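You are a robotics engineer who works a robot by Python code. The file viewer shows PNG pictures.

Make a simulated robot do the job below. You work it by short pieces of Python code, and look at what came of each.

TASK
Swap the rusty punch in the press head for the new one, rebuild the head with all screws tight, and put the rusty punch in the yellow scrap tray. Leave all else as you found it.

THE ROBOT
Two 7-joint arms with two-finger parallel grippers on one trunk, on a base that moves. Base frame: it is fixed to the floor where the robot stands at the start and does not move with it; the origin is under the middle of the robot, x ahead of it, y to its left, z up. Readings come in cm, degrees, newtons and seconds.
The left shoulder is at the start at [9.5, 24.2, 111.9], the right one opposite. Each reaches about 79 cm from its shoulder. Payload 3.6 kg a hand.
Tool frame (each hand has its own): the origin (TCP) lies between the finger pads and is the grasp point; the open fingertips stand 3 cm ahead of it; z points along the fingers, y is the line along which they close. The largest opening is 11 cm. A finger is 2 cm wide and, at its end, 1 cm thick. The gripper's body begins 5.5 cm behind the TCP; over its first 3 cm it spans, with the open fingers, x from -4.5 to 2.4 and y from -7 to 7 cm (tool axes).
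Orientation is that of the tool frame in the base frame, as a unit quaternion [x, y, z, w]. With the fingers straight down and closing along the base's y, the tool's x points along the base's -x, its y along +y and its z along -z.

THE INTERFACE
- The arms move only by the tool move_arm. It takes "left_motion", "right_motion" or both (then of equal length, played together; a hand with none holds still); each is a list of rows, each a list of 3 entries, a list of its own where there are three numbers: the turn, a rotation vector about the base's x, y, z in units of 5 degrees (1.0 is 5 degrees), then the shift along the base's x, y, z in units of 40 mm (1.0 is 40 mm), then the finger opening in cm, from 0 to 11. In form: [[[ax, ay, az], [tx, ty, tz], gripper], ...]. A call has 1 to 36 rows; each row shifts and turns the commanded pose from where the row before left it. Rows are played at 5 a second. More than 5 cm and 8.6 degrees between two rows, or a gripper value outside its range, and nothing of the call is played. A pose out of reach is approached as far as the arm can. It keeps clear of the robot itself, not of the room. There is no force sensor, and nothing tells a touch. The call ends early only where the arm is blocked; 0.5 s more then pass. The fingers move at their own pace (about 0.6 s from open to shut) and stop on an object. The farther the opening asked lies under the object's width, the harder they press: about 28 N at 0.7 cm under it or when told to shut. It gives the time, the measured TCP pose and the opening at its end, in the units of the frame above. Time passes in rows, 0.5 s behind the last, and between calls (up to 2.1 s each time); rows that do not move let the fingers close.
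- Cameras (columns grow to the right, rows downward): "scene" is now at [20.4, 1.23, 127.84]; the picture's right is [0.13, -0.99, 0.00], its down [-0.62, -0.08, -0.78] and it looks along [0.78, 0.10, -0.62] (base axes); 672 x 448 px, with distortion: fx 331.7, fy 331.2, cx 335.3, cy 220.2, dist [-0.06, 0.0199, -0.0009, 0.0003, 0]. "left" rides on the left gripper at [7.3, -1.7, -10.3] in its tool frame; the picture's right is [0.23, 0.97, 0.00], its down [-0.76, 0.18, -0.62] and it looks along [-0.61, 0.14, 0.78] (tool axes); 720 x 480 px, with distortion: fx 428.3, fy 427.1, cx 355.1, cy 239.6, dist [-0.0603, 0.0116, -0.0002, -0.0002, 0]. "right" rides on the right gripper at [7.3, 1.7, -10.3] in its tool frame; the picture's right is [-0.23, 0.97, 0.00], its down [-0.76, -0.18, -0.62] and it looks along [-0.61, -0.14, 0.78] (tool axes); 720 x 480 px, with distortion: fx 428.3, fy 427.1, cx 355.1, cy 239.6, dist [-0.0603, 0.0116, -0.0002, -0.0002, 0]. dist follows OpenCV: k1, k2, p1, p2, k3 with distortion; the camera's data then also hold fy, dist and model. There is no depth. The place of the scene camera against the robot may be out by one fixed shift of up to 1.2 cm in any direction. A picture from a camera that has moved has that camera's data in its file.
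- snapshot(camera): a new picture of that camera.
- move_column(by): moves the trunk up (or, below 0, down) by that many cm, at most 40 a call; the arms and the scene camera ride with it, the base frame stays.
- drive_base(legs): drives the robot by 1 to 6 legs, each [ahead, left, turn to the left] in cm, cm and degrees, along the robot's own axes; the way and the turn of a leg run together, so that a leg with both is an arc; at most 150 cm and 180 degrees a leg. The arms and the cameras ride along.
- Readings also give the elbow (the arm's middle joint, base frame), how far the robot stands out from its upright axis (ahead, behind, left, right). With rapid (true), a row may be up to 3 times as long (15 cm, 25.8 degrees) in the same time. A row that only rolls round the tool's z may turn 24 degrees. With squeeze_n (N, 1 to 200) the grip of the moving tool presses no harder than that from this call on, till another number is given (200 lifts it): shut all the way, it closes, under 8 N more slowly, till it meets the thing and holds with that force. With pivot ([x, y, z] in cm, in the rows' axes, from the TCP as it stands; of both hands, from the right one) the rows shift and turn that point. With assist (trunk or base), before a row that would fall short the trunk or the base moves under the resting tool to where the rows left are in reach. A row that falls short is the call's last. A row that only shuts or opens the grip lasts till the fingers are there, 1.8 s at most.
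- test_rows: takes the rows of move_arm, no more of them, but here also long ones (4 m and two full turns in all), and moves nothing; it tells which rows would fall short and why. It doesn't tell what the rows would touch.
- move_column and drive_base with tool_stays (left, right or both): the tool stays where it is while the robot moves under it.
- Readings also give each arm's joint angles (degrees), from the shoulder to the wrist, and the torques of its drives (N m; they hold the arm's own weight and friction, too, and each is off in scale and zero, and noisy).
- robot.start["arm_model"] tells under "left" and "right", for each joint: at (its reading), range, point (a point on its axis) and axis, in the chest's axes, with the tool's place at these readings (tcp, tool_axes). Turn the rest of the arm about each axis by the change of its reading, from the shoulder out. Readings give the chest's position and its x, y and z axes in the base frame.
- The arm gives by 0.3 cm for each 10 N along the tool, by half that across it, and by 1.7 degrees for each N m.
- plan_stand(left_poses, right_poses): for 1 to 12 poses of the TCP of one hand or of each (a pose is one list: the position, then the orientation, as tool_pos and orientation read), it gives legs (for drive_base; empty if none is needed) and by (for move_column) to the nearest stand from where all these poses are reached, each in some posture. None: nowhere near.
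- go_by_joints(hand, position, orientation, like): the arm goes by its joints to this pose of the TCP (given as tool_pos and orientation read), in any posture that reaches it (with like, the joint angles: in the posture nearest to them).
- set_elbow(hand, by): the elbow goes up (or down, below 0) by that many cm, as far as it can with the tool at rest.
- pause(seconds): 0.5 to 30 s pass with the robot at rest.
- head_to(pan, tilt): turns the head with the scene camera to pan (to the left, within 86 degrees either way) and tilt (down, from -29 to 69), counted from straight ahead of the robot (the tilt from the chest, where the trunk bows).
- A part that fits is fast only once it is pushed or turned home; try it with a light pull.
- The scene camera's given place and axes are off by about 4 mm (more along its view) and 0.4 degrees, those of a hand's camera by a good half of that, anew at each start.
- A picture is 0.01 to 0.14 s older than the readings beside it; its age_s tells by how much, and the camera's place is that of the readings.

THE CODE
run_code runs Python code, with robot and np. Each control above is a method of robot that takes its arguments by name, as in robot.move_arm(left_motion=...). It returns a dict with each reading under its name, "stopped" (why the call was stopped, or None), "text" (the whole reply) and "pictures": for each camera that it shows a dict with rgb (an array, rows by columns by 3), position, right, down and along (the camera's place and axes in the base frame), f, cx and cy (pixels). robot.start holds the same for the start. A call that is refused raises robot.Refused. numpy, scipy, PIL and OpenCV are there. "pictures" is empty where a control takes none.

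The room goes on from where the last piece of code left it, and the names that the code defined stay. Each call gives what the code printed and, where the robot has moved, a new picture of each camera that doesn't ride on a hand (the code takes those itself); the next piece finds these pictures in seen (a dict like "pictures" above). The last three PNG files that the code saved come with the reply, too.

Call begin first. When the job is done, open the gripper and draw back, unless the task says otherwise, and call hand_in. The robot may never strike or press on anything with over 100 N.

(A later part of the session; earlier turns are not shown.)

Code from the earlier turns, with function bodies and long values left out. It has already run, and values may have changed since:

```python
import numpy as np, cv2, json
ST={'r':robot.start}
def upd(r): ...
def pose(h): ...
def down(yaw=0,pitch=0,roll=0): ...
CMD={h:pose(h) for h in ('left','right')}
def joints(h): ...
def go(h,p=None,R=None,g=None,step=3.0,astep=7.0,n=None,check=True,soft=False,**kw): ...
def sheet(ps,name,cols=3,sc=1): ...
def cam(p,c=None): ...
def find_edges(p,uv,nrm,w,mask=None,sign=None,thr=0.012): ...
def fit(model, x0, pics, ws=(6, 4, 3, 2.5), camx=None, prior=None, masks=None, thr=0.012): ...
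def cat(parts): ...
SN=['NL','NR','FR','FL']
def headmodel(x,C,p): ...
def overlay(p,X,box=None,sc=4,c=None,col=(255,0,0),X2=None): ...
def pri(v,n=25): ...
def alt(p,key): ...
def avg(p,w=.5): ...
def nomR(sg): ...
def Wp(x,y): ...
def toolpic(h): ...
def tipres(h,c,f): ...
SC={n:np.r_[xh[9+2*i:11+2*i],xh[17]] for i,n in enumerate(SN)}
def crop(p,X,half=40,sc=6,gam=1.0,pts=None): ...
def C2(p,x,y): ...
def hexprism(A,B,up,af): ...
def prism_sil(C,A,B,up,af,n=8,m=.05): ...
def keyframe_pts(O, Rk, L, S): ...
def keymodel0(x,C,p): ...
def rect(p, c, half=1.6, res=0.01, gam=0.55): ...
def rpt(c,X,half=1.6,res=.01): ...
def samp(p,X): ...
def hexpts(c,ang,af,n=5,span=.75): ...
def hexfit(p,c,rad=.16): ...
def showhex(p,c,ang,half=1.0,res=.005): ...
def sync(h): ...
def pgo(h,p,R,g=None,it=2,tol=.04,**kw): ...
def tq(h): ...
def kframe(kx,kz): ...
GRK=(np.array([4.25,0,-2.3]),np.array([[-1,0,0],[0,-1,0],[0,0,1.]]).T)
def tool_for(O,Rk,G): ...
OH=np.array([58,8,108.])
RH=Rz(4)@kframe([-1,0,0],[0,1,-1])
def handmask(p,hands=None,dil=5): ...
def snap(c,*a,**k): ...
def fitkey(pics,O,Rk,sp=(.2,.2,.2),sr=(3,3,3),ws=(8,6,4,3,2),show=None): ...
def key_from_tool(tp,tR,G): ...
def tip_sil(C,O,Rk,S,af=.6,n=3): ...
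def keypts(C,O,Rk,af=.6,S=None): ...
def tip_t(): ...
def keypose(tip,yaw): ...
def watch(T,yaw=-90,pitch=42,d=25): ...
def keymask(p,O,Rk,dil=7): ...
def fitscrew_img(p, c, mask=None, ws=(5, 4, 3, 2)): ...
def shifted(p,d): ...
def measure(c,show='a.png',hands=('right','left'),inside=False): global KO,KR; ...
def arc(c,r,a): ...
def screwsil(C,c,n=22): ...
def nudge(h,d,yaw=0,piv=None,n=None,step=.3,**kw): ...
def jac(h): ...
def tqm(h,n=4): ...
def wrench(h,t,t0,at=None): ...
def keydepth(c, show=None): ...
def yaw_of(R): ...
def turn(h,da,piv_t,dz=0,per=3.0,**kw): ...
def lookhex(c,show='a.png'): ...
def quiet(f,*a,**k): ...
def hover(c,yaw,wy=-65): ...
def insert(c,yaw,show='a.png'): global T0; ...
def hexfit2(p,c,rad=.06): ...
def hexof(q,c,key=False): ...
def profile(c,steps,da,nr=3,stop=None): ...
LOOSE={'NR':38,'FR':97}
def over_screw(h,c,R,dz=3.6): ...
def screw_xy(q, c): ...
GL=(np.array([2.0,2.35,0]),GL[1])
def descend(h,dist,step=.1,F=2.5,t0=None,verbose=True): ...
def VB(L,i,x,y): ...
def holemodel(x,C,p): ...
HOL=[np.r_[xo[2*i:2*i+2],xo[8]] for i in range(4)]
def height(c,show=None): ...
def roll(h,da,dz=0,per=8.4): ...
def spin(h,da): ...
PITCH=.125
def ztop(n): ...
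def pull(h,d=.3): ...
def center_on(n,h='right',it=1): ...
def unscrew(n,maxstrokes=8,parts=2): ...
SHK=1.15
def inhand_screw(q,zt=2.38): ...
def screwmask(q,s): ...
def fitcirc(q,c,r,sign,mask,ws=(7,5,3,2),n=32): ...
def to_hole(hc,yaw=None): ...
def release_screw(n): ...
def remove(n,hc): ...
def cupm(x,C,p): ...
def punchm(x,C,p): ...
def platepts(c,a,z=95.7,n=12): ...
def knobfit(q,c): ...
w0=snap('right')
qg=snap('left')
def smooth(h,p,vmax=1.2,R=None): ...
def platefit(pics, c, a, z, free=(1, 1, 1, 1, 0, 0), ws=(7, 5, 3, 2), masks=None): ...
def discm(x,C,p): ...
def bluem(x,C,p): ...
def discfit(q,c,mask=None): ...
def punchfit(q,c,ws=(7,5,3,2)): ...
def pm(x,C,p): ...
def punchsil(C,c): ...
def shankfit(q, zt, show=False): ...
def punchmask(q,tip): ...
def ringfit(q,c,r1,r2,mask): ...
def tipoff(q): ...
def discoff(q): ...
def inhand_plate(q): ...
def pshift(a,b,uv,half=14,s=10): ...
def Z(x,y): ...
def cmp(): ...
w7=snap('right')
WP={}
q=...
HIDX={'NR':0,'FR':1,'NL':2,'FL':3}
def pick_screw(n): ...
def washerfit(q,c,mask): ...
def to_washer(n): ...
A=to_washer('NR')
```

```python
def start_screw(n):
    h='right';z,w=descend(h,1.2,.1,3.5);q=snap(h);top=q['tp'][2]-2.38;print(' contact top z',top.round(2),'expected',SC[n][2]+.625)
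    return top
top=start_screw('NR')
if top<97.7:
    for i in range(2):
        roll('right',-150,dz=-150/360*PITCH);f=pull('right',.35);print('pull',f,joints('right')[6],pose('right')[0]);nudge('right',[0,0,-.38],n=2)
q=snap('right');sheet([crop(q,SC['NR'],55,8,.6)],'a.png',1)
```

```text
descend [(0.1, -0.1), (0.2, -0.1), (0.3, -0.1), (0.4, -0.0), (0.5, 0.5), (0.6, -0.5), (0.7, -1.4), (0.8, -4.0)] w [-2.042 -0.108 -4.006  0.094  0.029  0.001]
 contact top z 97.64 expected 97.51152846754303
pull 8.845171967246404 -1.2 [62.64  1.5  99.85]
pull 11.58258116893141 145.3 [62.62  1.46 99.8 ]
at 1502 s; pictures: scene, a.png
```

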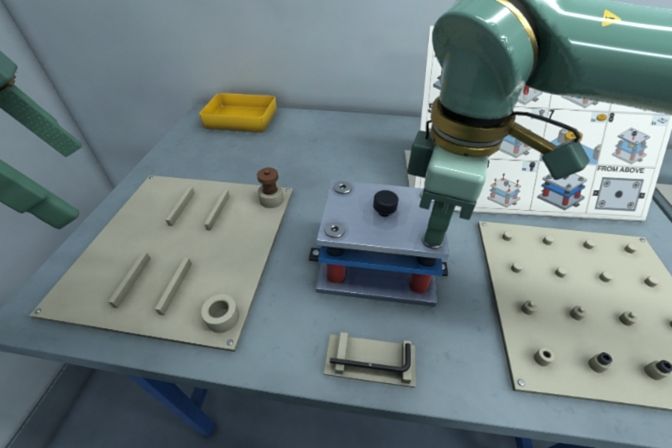

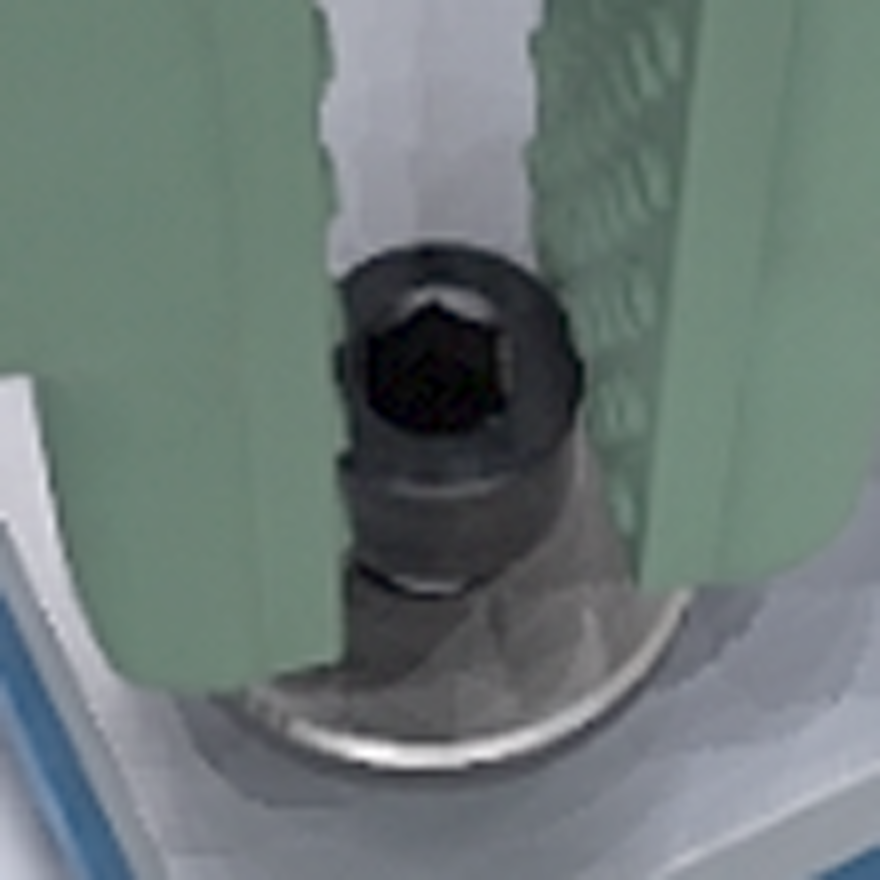

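```python
TURNED={'NR':300}
def stroke_in(n,amount=300,steps=1,log=None):
    h='right';go(h,g=2.6,n=3);LOOSE[n]=max(1800-TURNED[n],0)
    spin(h,joints(h)[6]+152);center_on(n);go(h,g=0,n=1);assert 1.05<ST['r']['right_width']<1.35
    for k in range(steps):
        da=amount/steps;roll(h,-da,dz=-da/360*PITCH if TURNED[n]<1800 else 0);TURNED[n]+=da
        if log is not None:
            t=(tq(h)[6]+tqm(h,2)[6]*2)/3;q=snap(h,settle=False);log.append((TURNED[n],t,q));print(n,TURNED[n],'j7 %.3f'%t,'yaw %.1f'%yaw_of(q['tR']),ST['r']['right_width'])
for i in range(4): stroke_in('NR')
stroke_in('NR',120)
log=[];stroke_in('NR',300,12,log)
sheet([crop(q,q['tp']+q['tR']@[0,0,2.45],24,8,.5) for _,_,q in log],'a.png',4)
```

```text
NR 1645.0 j7 -0.007 yaw -3.0 1.19
NR 1670.0 j7 0.017 yaw -28.0 1.19
NR 1695.0 j7 0.030 yaw -53.2 1.19
NR 1720.0 j7 0.060 yaw -78.5 1.19
NR 1745.0 j7 -0.003 yaw -103.2 1.19
NR 1770.0 j7 0.057 yaw -128.2 1.18
NR 1795.0 j7 0.060 yaw -152.9 1.19
NR 1820.0 j7 0.093 yaw -178.0 1.21
NR 1845.0 j7 0.087 yaw 156.9 1.24
NR 1870.0 j7 0.017 yaw 131.7 1.17
NR 1895.0 j7 0.080 yaw 107.1 1.17
NR 1920.0 j7 0.113 yaw 82.0 1.22
at 1593 s; pictures: scene, a.png
```

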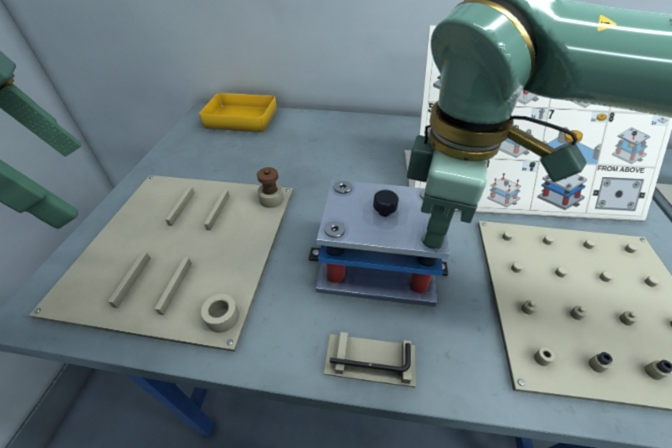

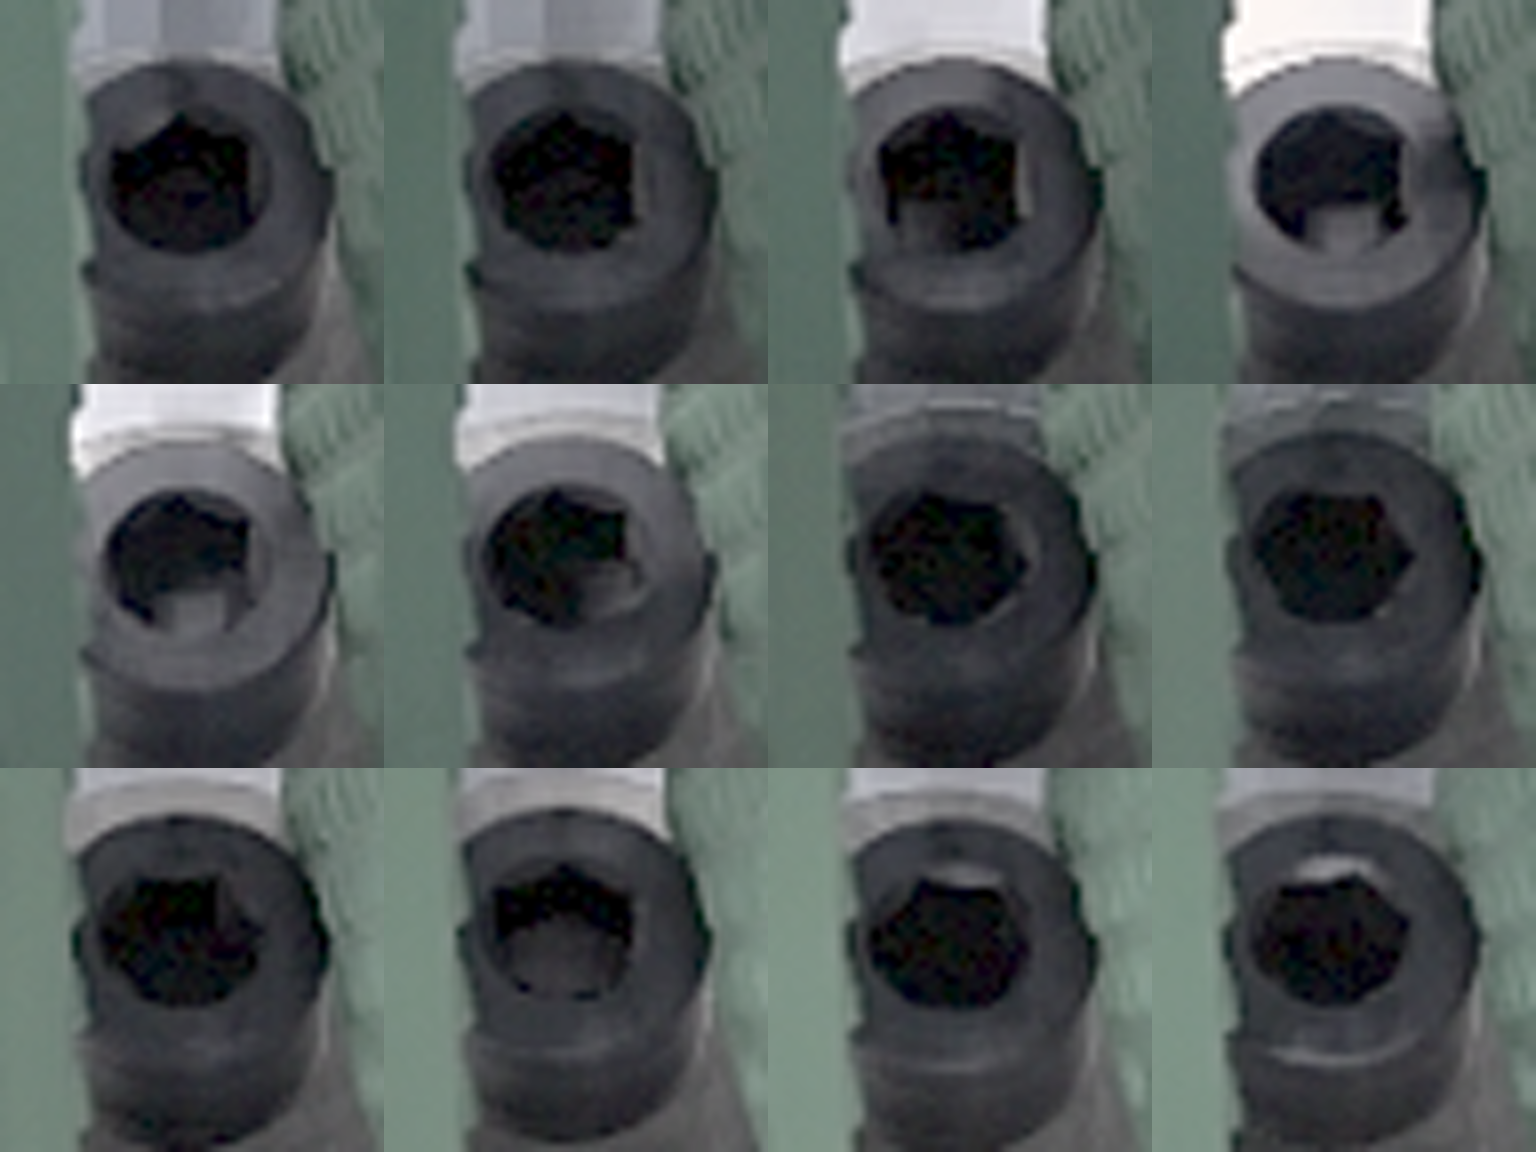

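```python
def finish_release():
    go('right',g=2.6,n=3);spin('right',joints('right')[6]+20);nudge('right',[0,0,2],step=1)
finish_release()
def install(n):
    pick_screw(n);A=to_washer(n);top=start_screw(n);sheet(A,'b.png',2)
    assert top<97.75
    for i in range(2): roll('right',-150,dz=-150/360*PITCH)
    f=pull('right',.35);print('pull',f);nudge('right',[0,0,-.38],n=2);assert f>5
    TURNED[n]=300
    for i in range(4): stroke_in(n)
    stroke_in(n,150);log=[];stroke_in(n,300,12,log)
    sheet([crop(q,q['tp']+q['tR']@[0,0,2.45],24,6,.5) for _,_,q in log],'a.png',6);finish_release()
install('FL')
```

```text
pick [0.046 0.014 0.064]
 inhand [-0.101  0.007  2.38 ] washer [0.003 0.162 0.   ] tp [-0.006  0.099  5.878]
 inhand [-0.098 -0.011  2.38 ] washer [-0.055  0.031  0.   ] tp [-0.136  0.02   5.681]
descend [(0.1, 0.2), (0.2, -0.4), (0.3, -0.2), (0.4, -0.2), (0.5, 0.1), (0.6, 0.8), (0.7, -1.1), (0.8, -3.1), (0.9, -5.5)] w [ 0.19   3.754 -5.464  0.059 -0.062  0.014]
 contact top z 97.58 expected 97.51152846754303
pull 6.385218714749134
FL 1675.0 j7 -0.023 yaw -22.2 1.19
FL 1700.0 j7 0.003 yaw -46.9 1.19
FL 1725.0 j7 0.083 yaw -72.0 1.19
FL 1750.0 j7 0.080 yaw -96.9 1.19
FL 1775.0 j7 0.020 yaw -121.9 1.17
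FL 1800.0 j7 0.063 yaw -146.6 1.16
FL 1825.0 j7 0.050 yaw -171.8 1.17
FL 1850.0 j7 0.060 yaw 163.4 1.17
FL 1875.0 j7 -0.003 yaw 138.2 1.17
FL 1900.0 j7 0.070 yaw 113.1 1.18
FL 1925.0 j7 0.107 yaw 88.4 1.23
FL 1950.0 j7 0.053 yaw 63.2 1.17
at 1740 s; pictures: scene, b.png, a.png
```

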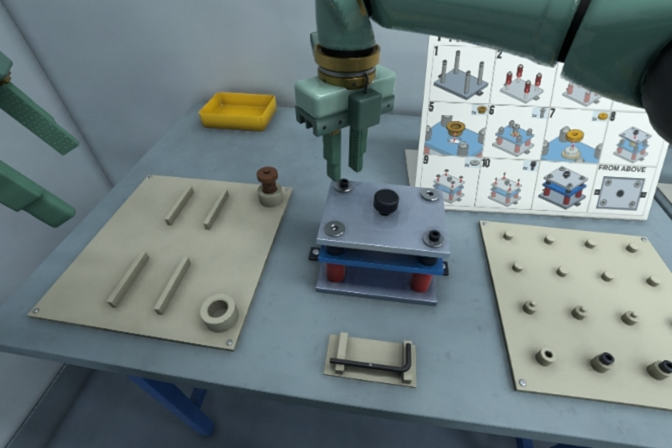

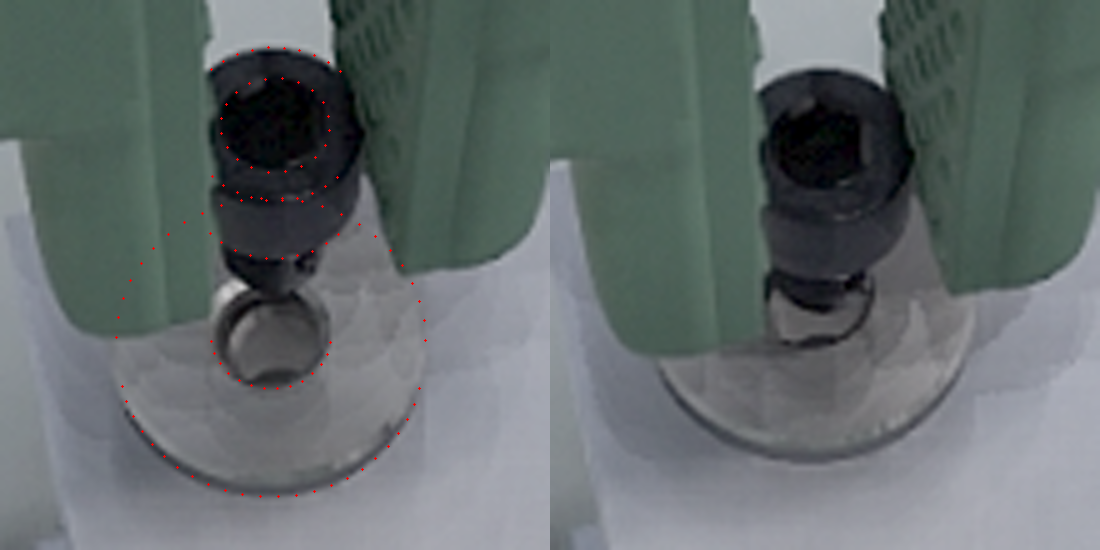

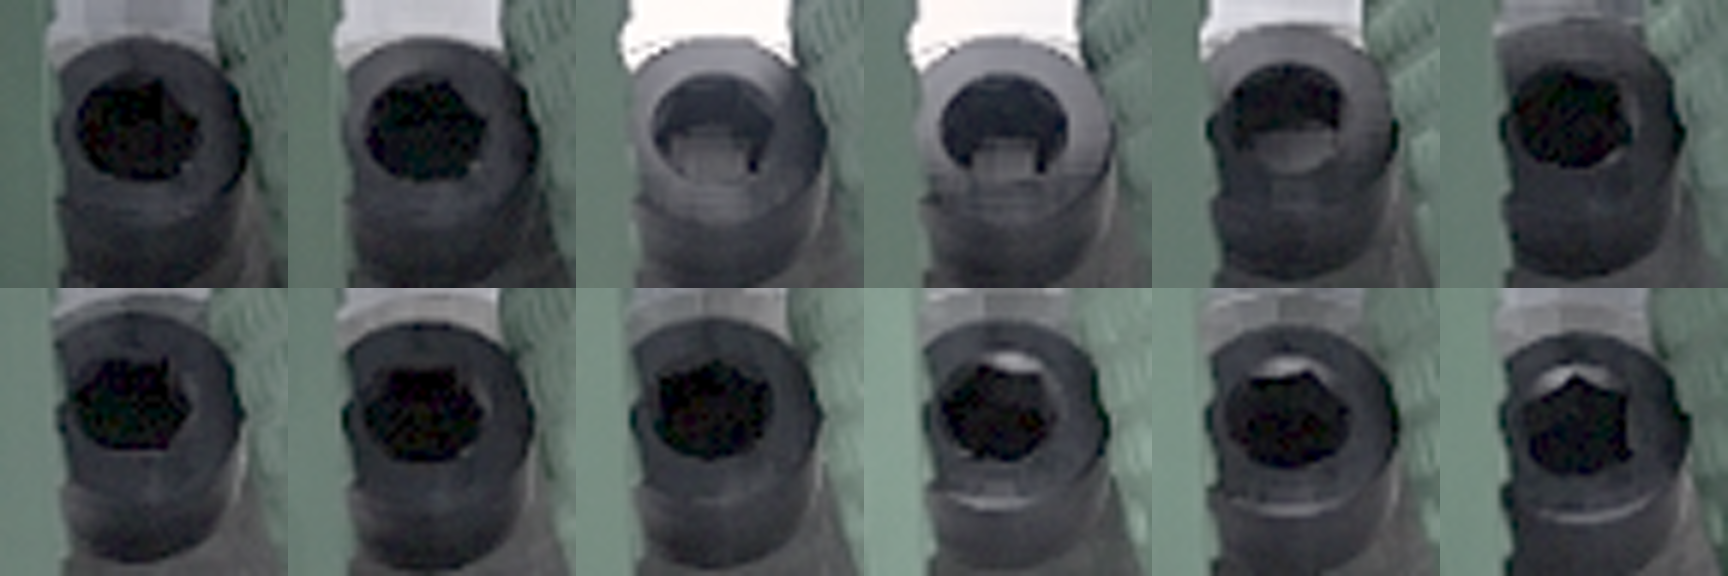

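```python
install('FR')
```

```text
pick [-0.001 -0.013  0.029]
 inhand [0.006 0.008 2.38 ] washer [ 0.076 -0.044  0.   ] tp [-0.023  0.143  6.025]
 inhand [0.008 0.01  2.38 ] washer [ 0.017 -0.078  0.   ] tp [ 0.126 -0.07   5.52 ]
descend [(0.1, -0.3), (0.2, -0.5), (0.3, -0.2), (0.4, -0.1), (0.5, -0.3), (0.6, -0.2), (0.7, -0.2), (0.8, -1.7), (0.9, -3.5), (1.0, -7.4)] w [-3.348 -3.745 -7.369  0.069 -0.045  0.006]
 contact top z 97.59 expected 97.51152846754303
pull 6.2928512163773815
FR 1675.0 j7 0.027 yaw -22.2 1.26
FR 1700.0 j7 0.027 yaw -47.5 1.26
FR 1725.0 j7 0.020 yaw -72.2 1.26
FR 1750.0 j7 0.050 yaw -97.5 1.26
FR 1775.0 j7 0.047 yaw -122.5 1.25
FR 1800.0 j7 0.043 yaw -147.1 1.15
FR 1825.0 j7 0.067 yaw -172.2 1.15
FR 1850.0 j7 0.043 yaw 163.0 1.19
FR 1875.0 j7 0.090 yaw 137.9 1.2
FR 1900.0 j7 0.057 yaw 112.7 1.2
FR 1925.0 j7 0.040 yaw 87.7 1.14
FR 1950.0 j7 0.053 yaw 62.8 1.21
at 1882 s; pictures: scene, b.png, a.png
```

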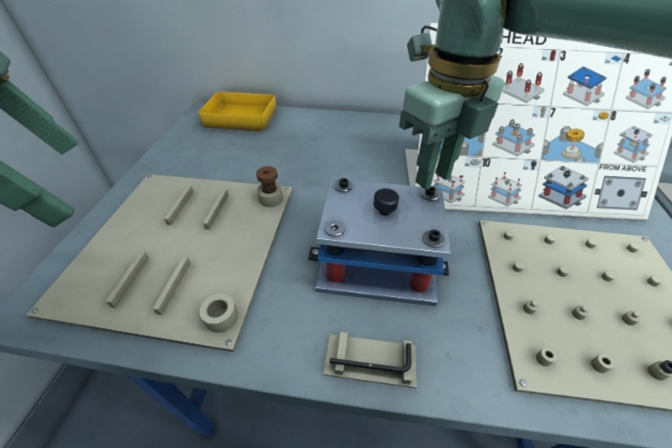

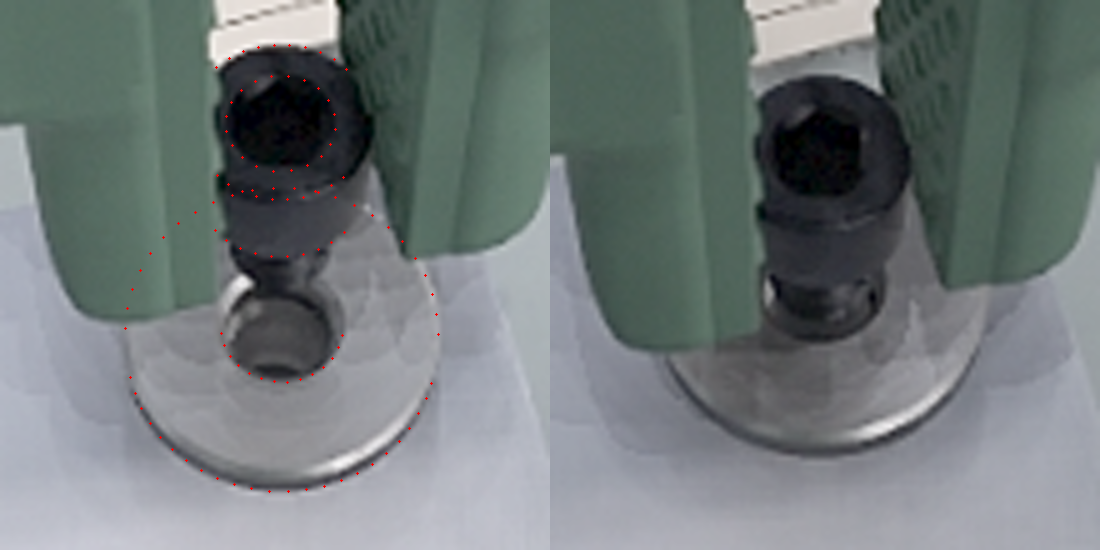

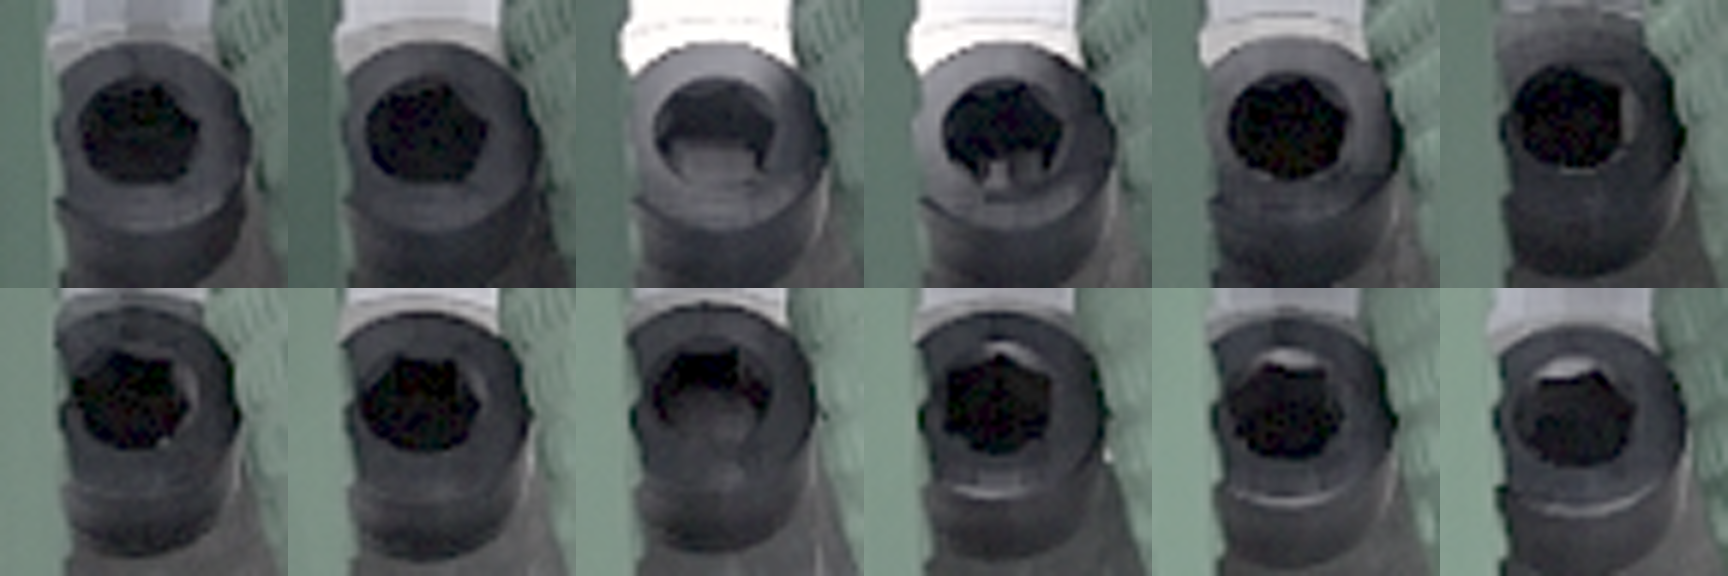

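```python
install('NL')
```

```text
pick [-0.043 -0.028 -0.1  ]
 inhand [0.012 0.005 2.38 ] washer [0.103 0.11  0.   ] tp [-0.043  0.035  6.022]
 inhand [0.011 0.006 2.38 ] washer [0.065 0.079 0.   ] tp [0.078 0.085 5.667]
descend [(0.1, -0.3), (0.2, 0.6), (0.3, 0.5), (0.4, -0.1), (0.5, -0.6), (0.6, -0.5), (0.7, -1.7), (0.8, -3.6)] w [ 0.852 -0.437 -3.599  0.268 -0.154  0.011]
 contact top z 97.64 expected 97.51152846754303
pull 6.718078186830201
NL 1675.0 j7 0.013 yaw -1.4 1.21
NL 1700.0 j7 0.003 yaw -26.1 1.21
NL 1725.0 j7 0.053 yaw -51.1 1.21
NL 1750.0 j7 0.087 yaw -76.1 1.21
NL 1775.0 j7 0.050 yaw -101.2 1.18
NL 1800.0 j7 0.097 yaw -126.4 1.16
NL 1825.0 j7 0.073 yaw -151.1 1.16
NL 1850.0 j7 0.073 yaw -176.1 1.19
NL 1875.0 j7 0.057 yaw 158.7 1.21
NL 1900.0 j7 0.083 yaw 133.6 1.19
NL 1925.0 j7 0.140 yaw 108.6 1.17
NL 1950.0 j7 0.077 yaw 83.7 1.18
at 2021 s; pictures: scene, b.png, a.png
```

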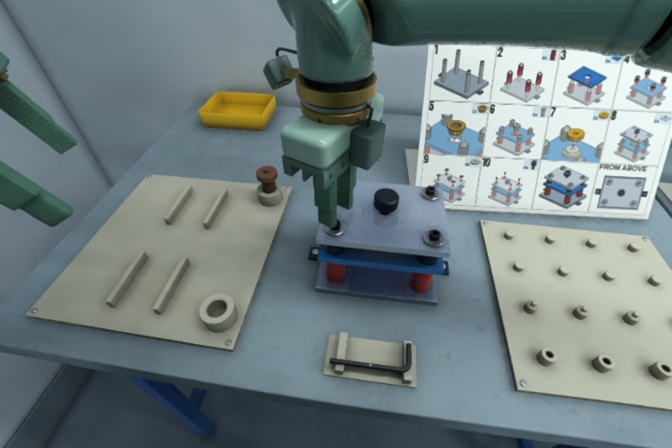

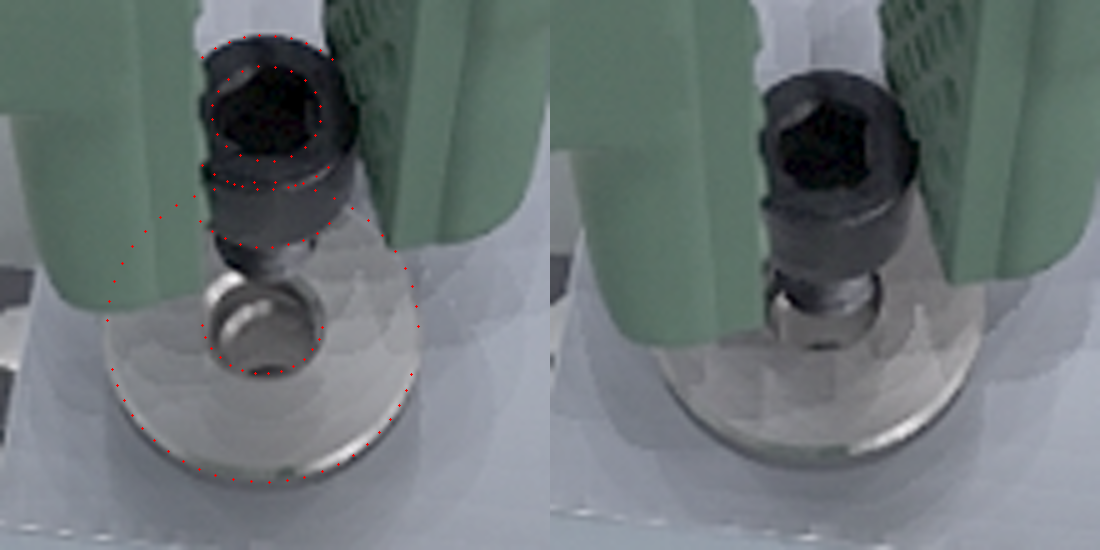

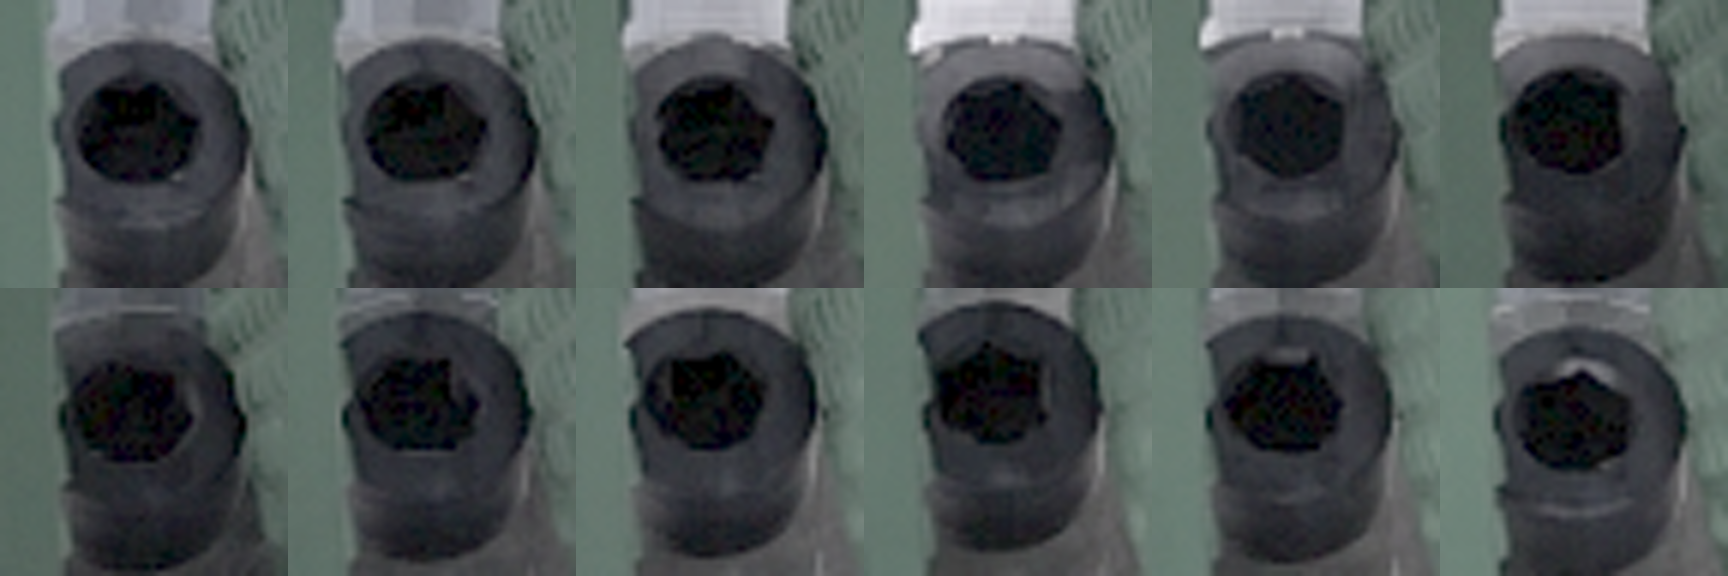

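```python
def survey_hex(yaws=(0,-176,-250),names=SN):
    out={n:[] for n in names}
    go('right',np.r_[CMD['right'][0][:2],104.5],g=7)
    for yaw in yaws:
        for n in names:
            R=down(yaw);p=SC[n]-R@np.array([2.4,0.8,0]);p[2]=102.7;go('right',p,R,astep=8.4);out[n].append(sync('right'))
    return out
HV=survey_hex();A=[]
for k in range(3):
    for n in SN:
        q=HV[n][k];d,info=fitscrew_img(q,SC[n]);q2=shifted(q,d);cc,a,s=hexfit(q2,SC[n],.04);print(n,k,round(a,1),round(s,2),cc-SC[n]);A.append(showhex(q2,cc,a,.7,.0035))
sheet(A,'a.png',4)
```

```text
NL 0 5.2 0.49 [-0.03  -0.017  0.   ]
NR 0 -10.9 0.48 [-0.039 -0.003  0.   ]
FR 0 -26.8 0.55 [-0.031 -0.003  0.   ]
FL 0 -6.9 0.46 [-0.034  0.003  0.   ]
NL 1 3.0 0.78 [ 0.019 -0.01   0.   ]
NR 1 -8.4 0.75 [0.019 0.014 0.   ]
FR 1 -24.5 0.84 [ 0.024 -0.013  0.   ]
FL 1 -7.1 0.77 [ 0.01  -0.012  0.   ]
NL 2 2.9 0.83 [-0.01  -0.022  0.   ]
NR 2 -10.6 0.82 [-0.015 -0.022  0.   ]
FR 2 29.1 0.8 [ 0.025 -0.017  0.   ]
FL 2 -6.2 0.81 [-0.011 -0.027  0.   ]
at 2049 s; pictures: scene, a.png
```

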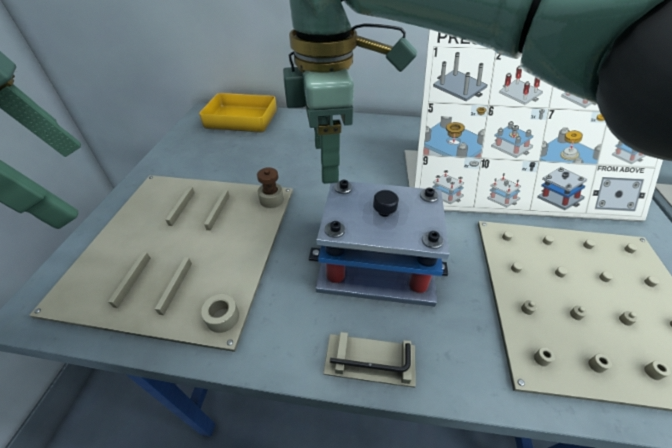

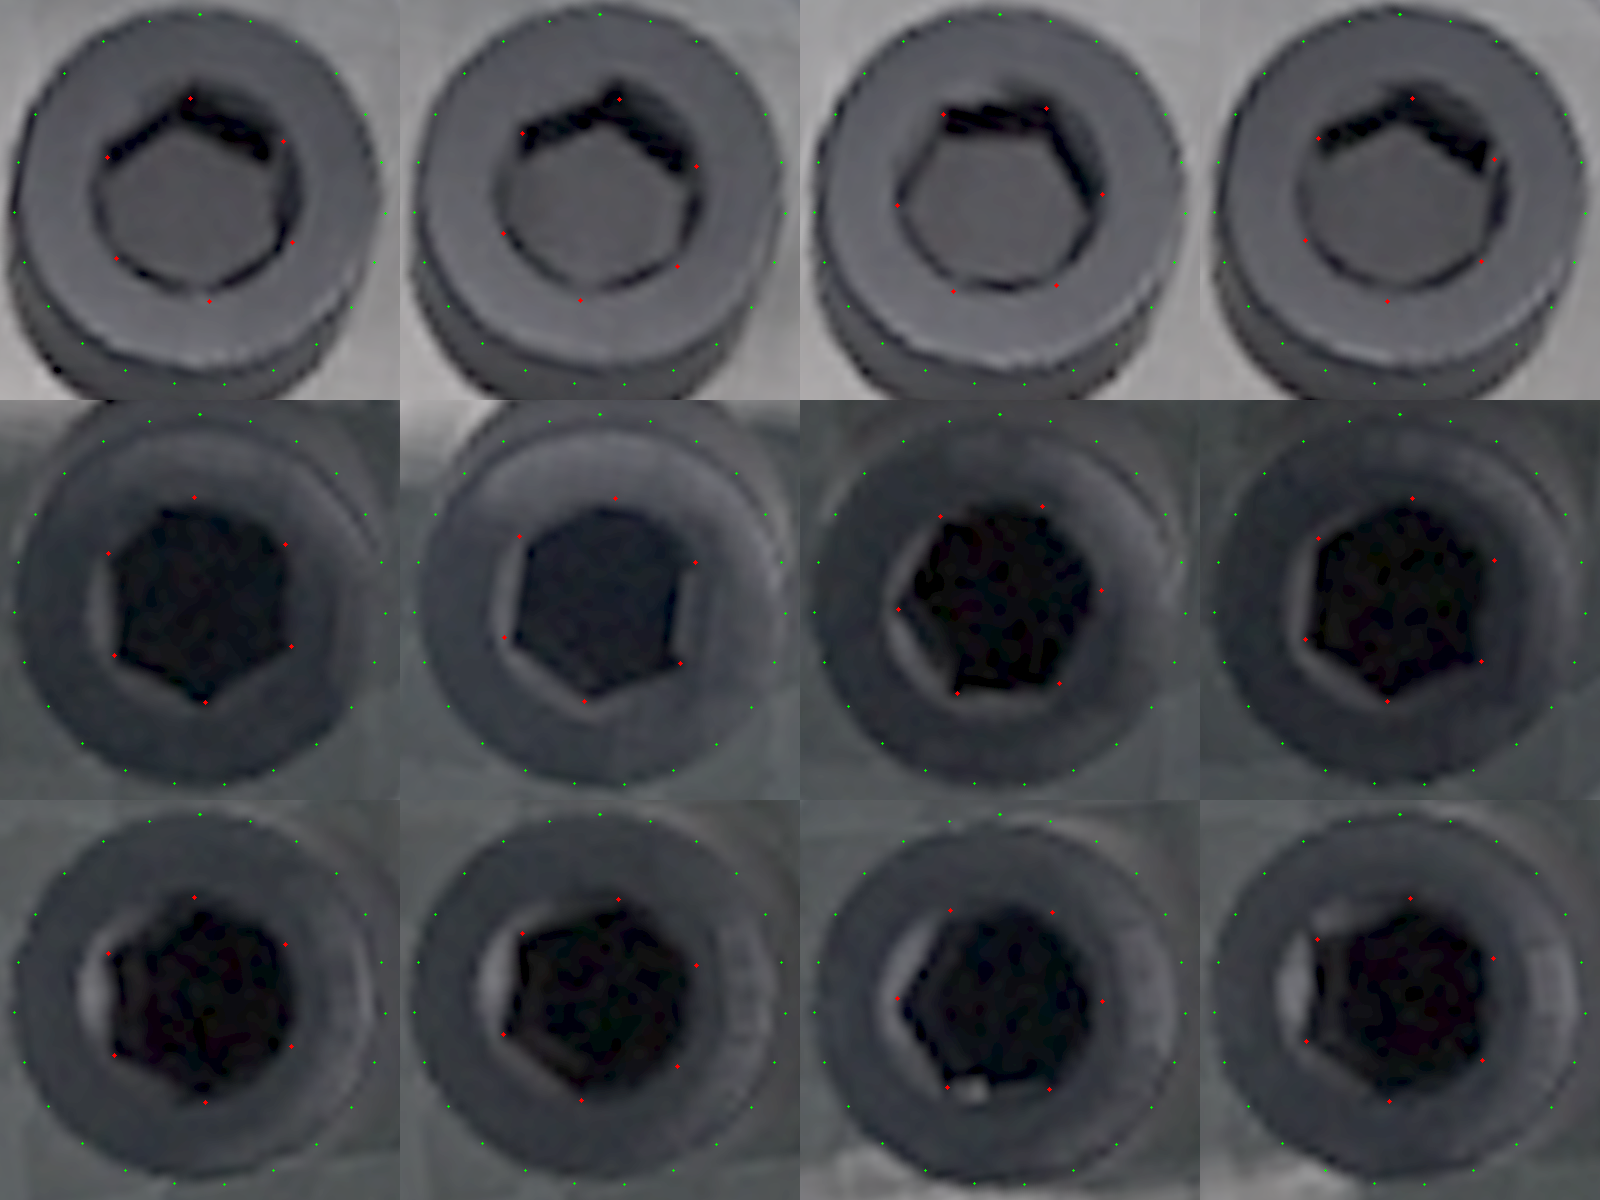

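```python
HEX={'NL':3.3,'NR':-9.5,'FR':-28.5,'FL':-6.8}
go('right',np.r_[CMD['right'][0][:2],107]);go('right',[52,-24,112],down(-176),astep=8.4,g=3.5)
a=np.radians(3.9);OK1=np.array([49.73,2.52,87.2]);RK1=kframe([-np.sin(a),np.cos(a),0],[np.cos(a),np.sin(a),0])
GL=(np.array([1.95,2.25,0]),GL[1]);pk,Rk_=tool_for(OK1,RK1,GL)
go('left',[53,20,109],down(-70),g=3.0);go('left',pk+[0,0,16],Rk_);go('left',pk+[0,0,5],Rk_);q1=pgo('left',pk+[0,0,2],Rk_,it=1)
xk2,info=fit(keymodel0,np.r_[OK1,3.9,.6],[q1],ws=(5,4,3,2),prior=lambda x:pri([(x[2]-87.2)/.01,(x[4]-.6)/.01]),masks=[handmask(q1)]);print(xk2,info['med'],q1['tp'])
a=np.radians(xk2[3]);RK1=kframe([-np.sin(a),np.cos(a),0],[np.cos(a),np.sin(a),0]);pk,Rk_=tool_for(xk2[:3],RK1,GL)
CMD['left']=(q1['tp'],q1['tR']);go('left',pk,Rk_,g=1.6,step=.7,check=False);q2=snap('left')
go('left',g=0,n=1,squeeze_n=15);print(ST['r']['left_width'])
go('left',pk+[0,0,3],step=.7);q4=snap('left');print(ST['r']['left_width'])
sheet([crop(p,p['tp']+p['tR']@[1.5,0,2.3],110,3,.6) for p in (q2,q4)],'a.png',2)
```

```text
[49.666  2.513 87.2    3.509  0.598] 0.04164877497214503 [49.471  4.428 91.373]
0.62
0.62
at 2065 s; pictures: scene, a.png
```

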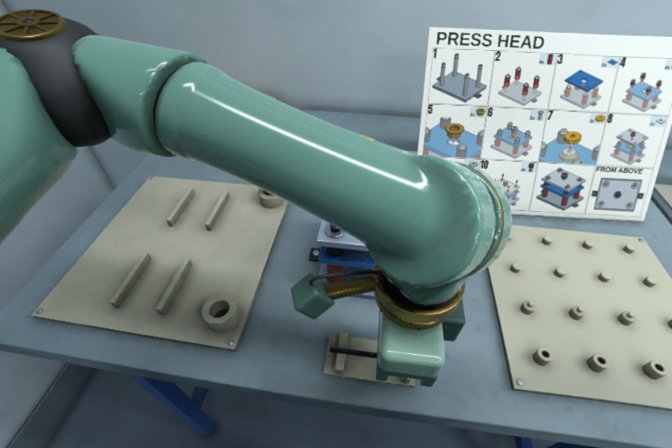

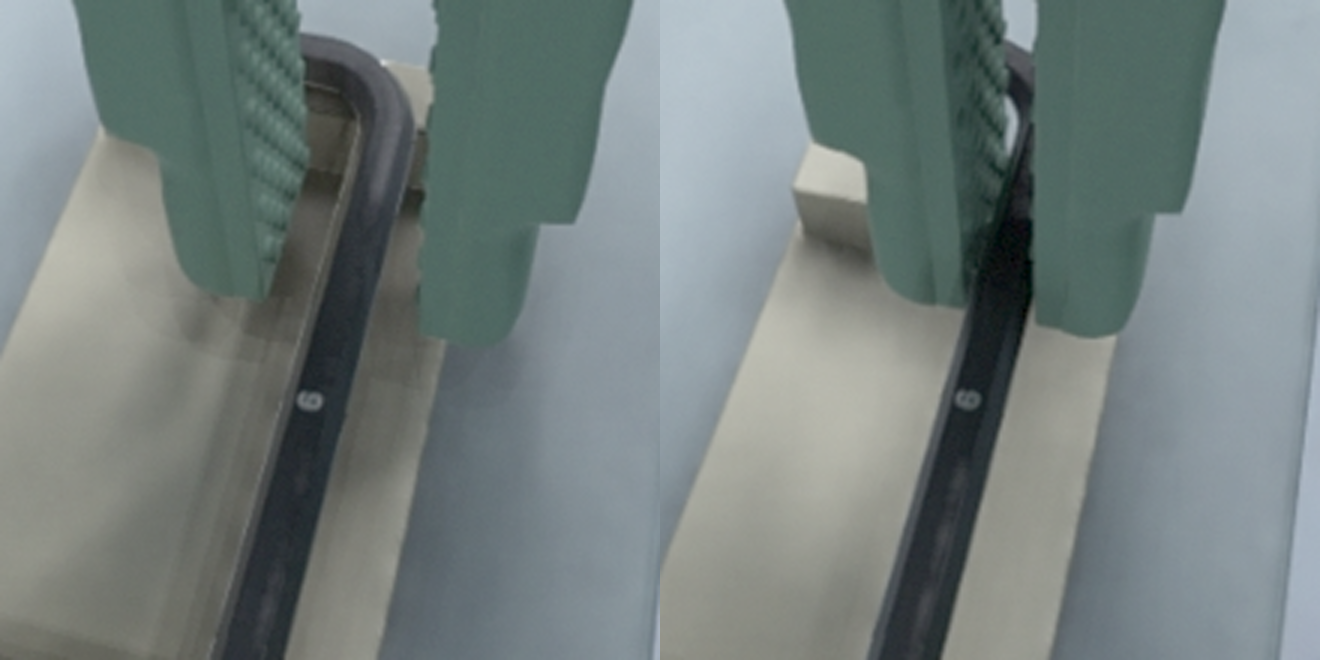

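```python
go('left',pk+[0,3,19],step=2.5);go('left',[54,9,110],down(0,0),astep=8)
pl,Rl=tool_for(OH,RH,GL);pr,Rr=tool_for(OH,RH,GRK);pgo('left',pl,Rl,it=1)
go('right',pr-12*Rr[:,2],Rr,g=3.5);go('right',pr-5*Rr[:,2],Rr);qr=sync('right');ql=snap('left')
O3,R3=key_from_tool(ql['tp'],ql['tR'],GL);O1,R1=fitkey([qr,ql],O3,R3,sr=(1,2,2))
R1b=RH;O1b=O1+R1[:,0]*4.25-RH[:,0]*4.25;pr2,Rr2=tool_for(O1b,R1b,GRK)
qr=pgo('right',pr2-2.5*Rr2[:,2],Rr2,g=2.0,it=1);ql=snap('left');O2,R2=fitkey([qr,ql],O1,R1,sr=(1,2,2))
g=qr['tR'].T@(O2+R2[:,0]*4.25-qr['tp']);lf=qr['tR'].T@(ql['tp']-qr['tp']);print(g,lf)
A=[crop(p,OH+RH@[2.5,0,0],110,3,.6,keypts(cam(p)[0],O2,R2)[0]) for p in (qr,ql)]
CMD['right']=(qr['tp'],qr['tR']);go('right',qr['tp']+qr['tR']@[lf[0]-2.36,g[1],g[2]-2.25],Rr2,step=.7,check=False)
qr=snap('right');ql=snap('left');A+=[crop(p,OH+RH@[2.5,0,0],110,3,.6) for p in (qr,ql)];sheet(A,'a.png',2)
```

```text
key fit [-0.041 -0.141 -0.02  -0.682 -0.228 -0.379] med 0.03 [38, 23]
key fit [-0.039  0.008 -0.031  0.12  -0.285  0.29 ] med 0.01 [49, 24]
[ 0.078 -0.056  4.574] [ 2.299 -2.449  4.573]
at 2082 s; pictures: scene, a.png
```

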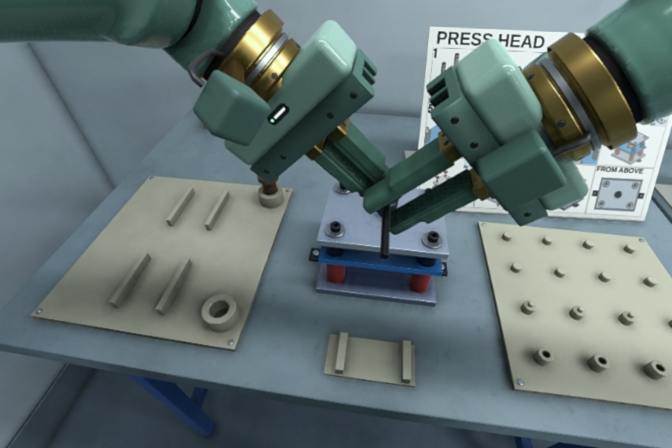

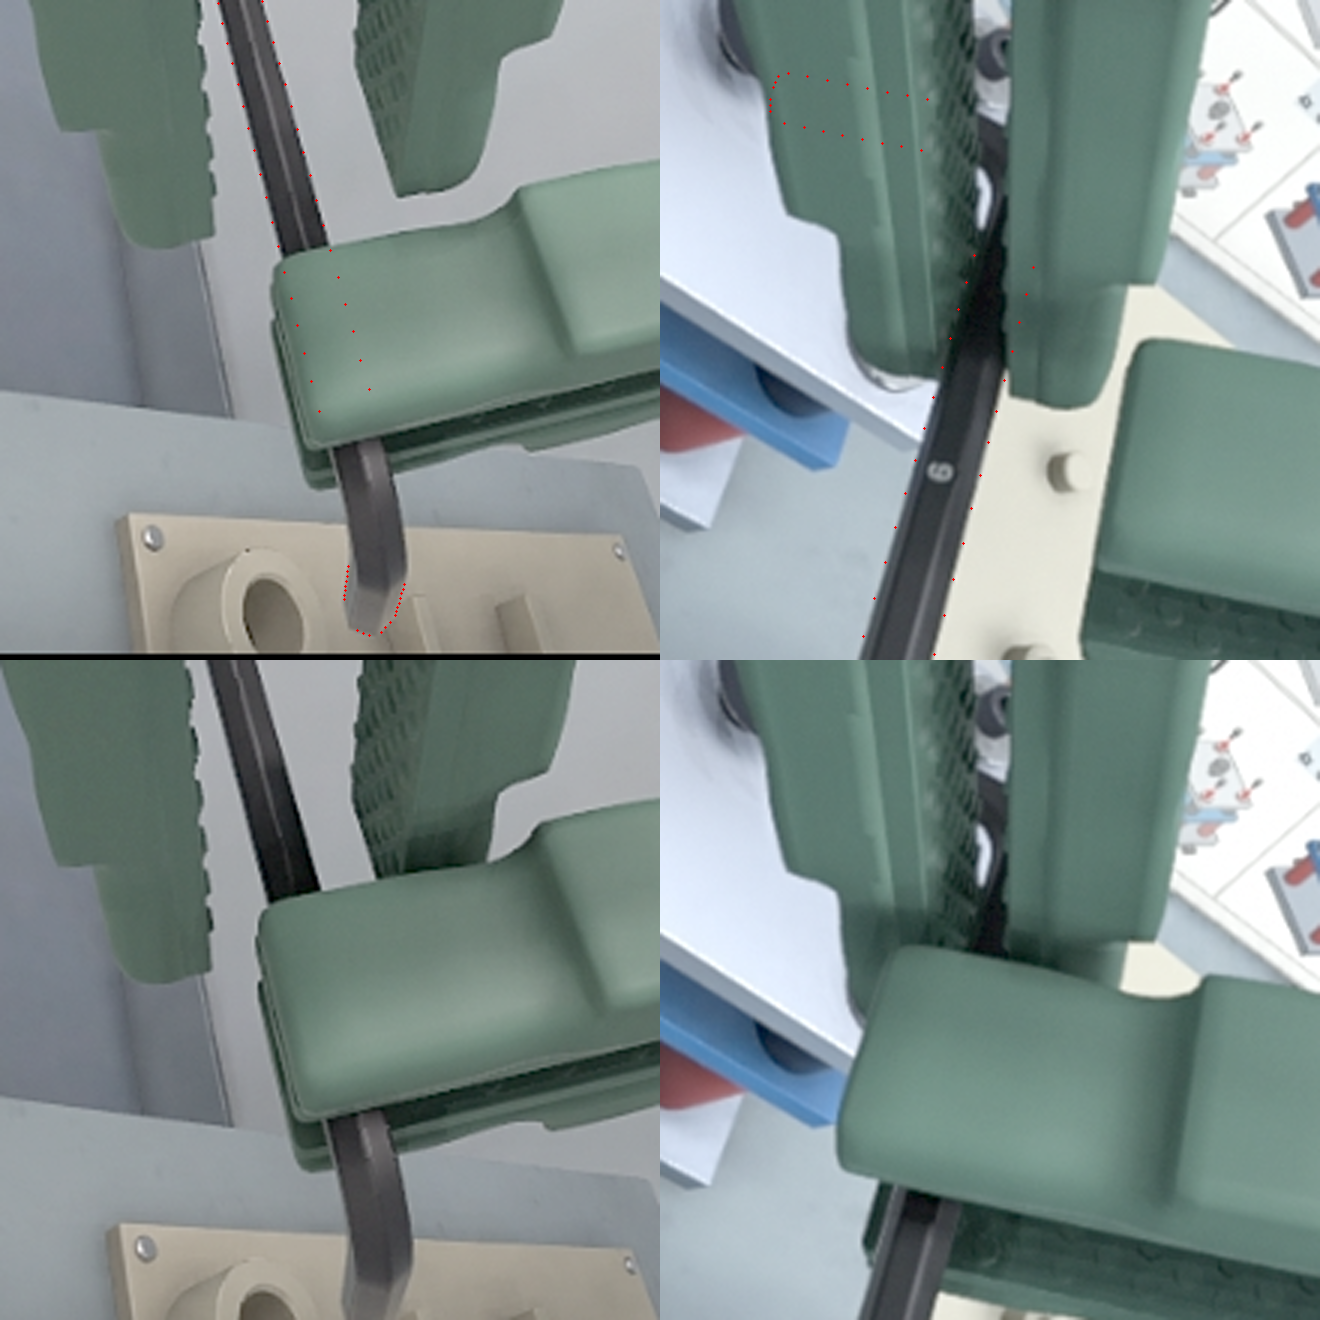

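```python
go('right',g=0,n=1,squeeze_n=200);print(ST['r']['right_width']);assert .4<ST['r']['right_width']<.65
go('left',g=2.0,n=3);go('left',CMD['left'][0]-4*CMD['left'][1][:,2],step=1);go('left',CMD['left'][0]-2*CMD['left'][1][:,2],g=11,step=1)
qr=sync('right');ql=sync('left');O3,R3=key_from_tool(qr['tp'],qr['tR'],GRK);O4,R4=fitkey([qr,ql],O3,R3,sr=(1.5,2,1))
KO=qr['tR'].T@(O4-qr['tp']);KR=qr['tR'].T@R4;print(KO,KR)
sheet([crop(p,OH+RH@[2.5,0,0],130,3,.6,keypts(cam(p)[0],O4,R4)[0]) for p in (qr,ql)],'b.png',2)
go('left',[58,30,112],down(-40,20),astep=8.4)
c=SC['NR'];ky=HEX['NR']-120
p,R=keypose(c+[0,0,6],ky);go('right',p,R)
hover(c,ky,-65);d,O6,R6,qs=measure(c)
r=upd(robot.head_to(pan=0,tilt=38))
```

```text
0.48
key fit [ 0.021  0.05  -0.241 -0.134 -2.375 -1.309] med 0.09 [25, 31]
[ 4.229 -0.05   2.059] [[-0.999 -0.023  0.041]
 [ 0.023 -1.    -0.003]
 [ 0.041 -0.002  0.999]]
right screw shift [-0.023 -0.02   0.007] 0.01 36
left screw shift [-0.049  0.    -0.048] 0.02 40
key fit [-0.178 -0.036  0.121  0.971  1.424  0.728] med 0.1 [29, 40]
tip - screw top [ 0.031 -0.035  0.755]  key yaw -130.4 short arm dir [-0.007 -0.029 -1.   ]
at 2099 s; pictures: scene, b.png, a.png
```

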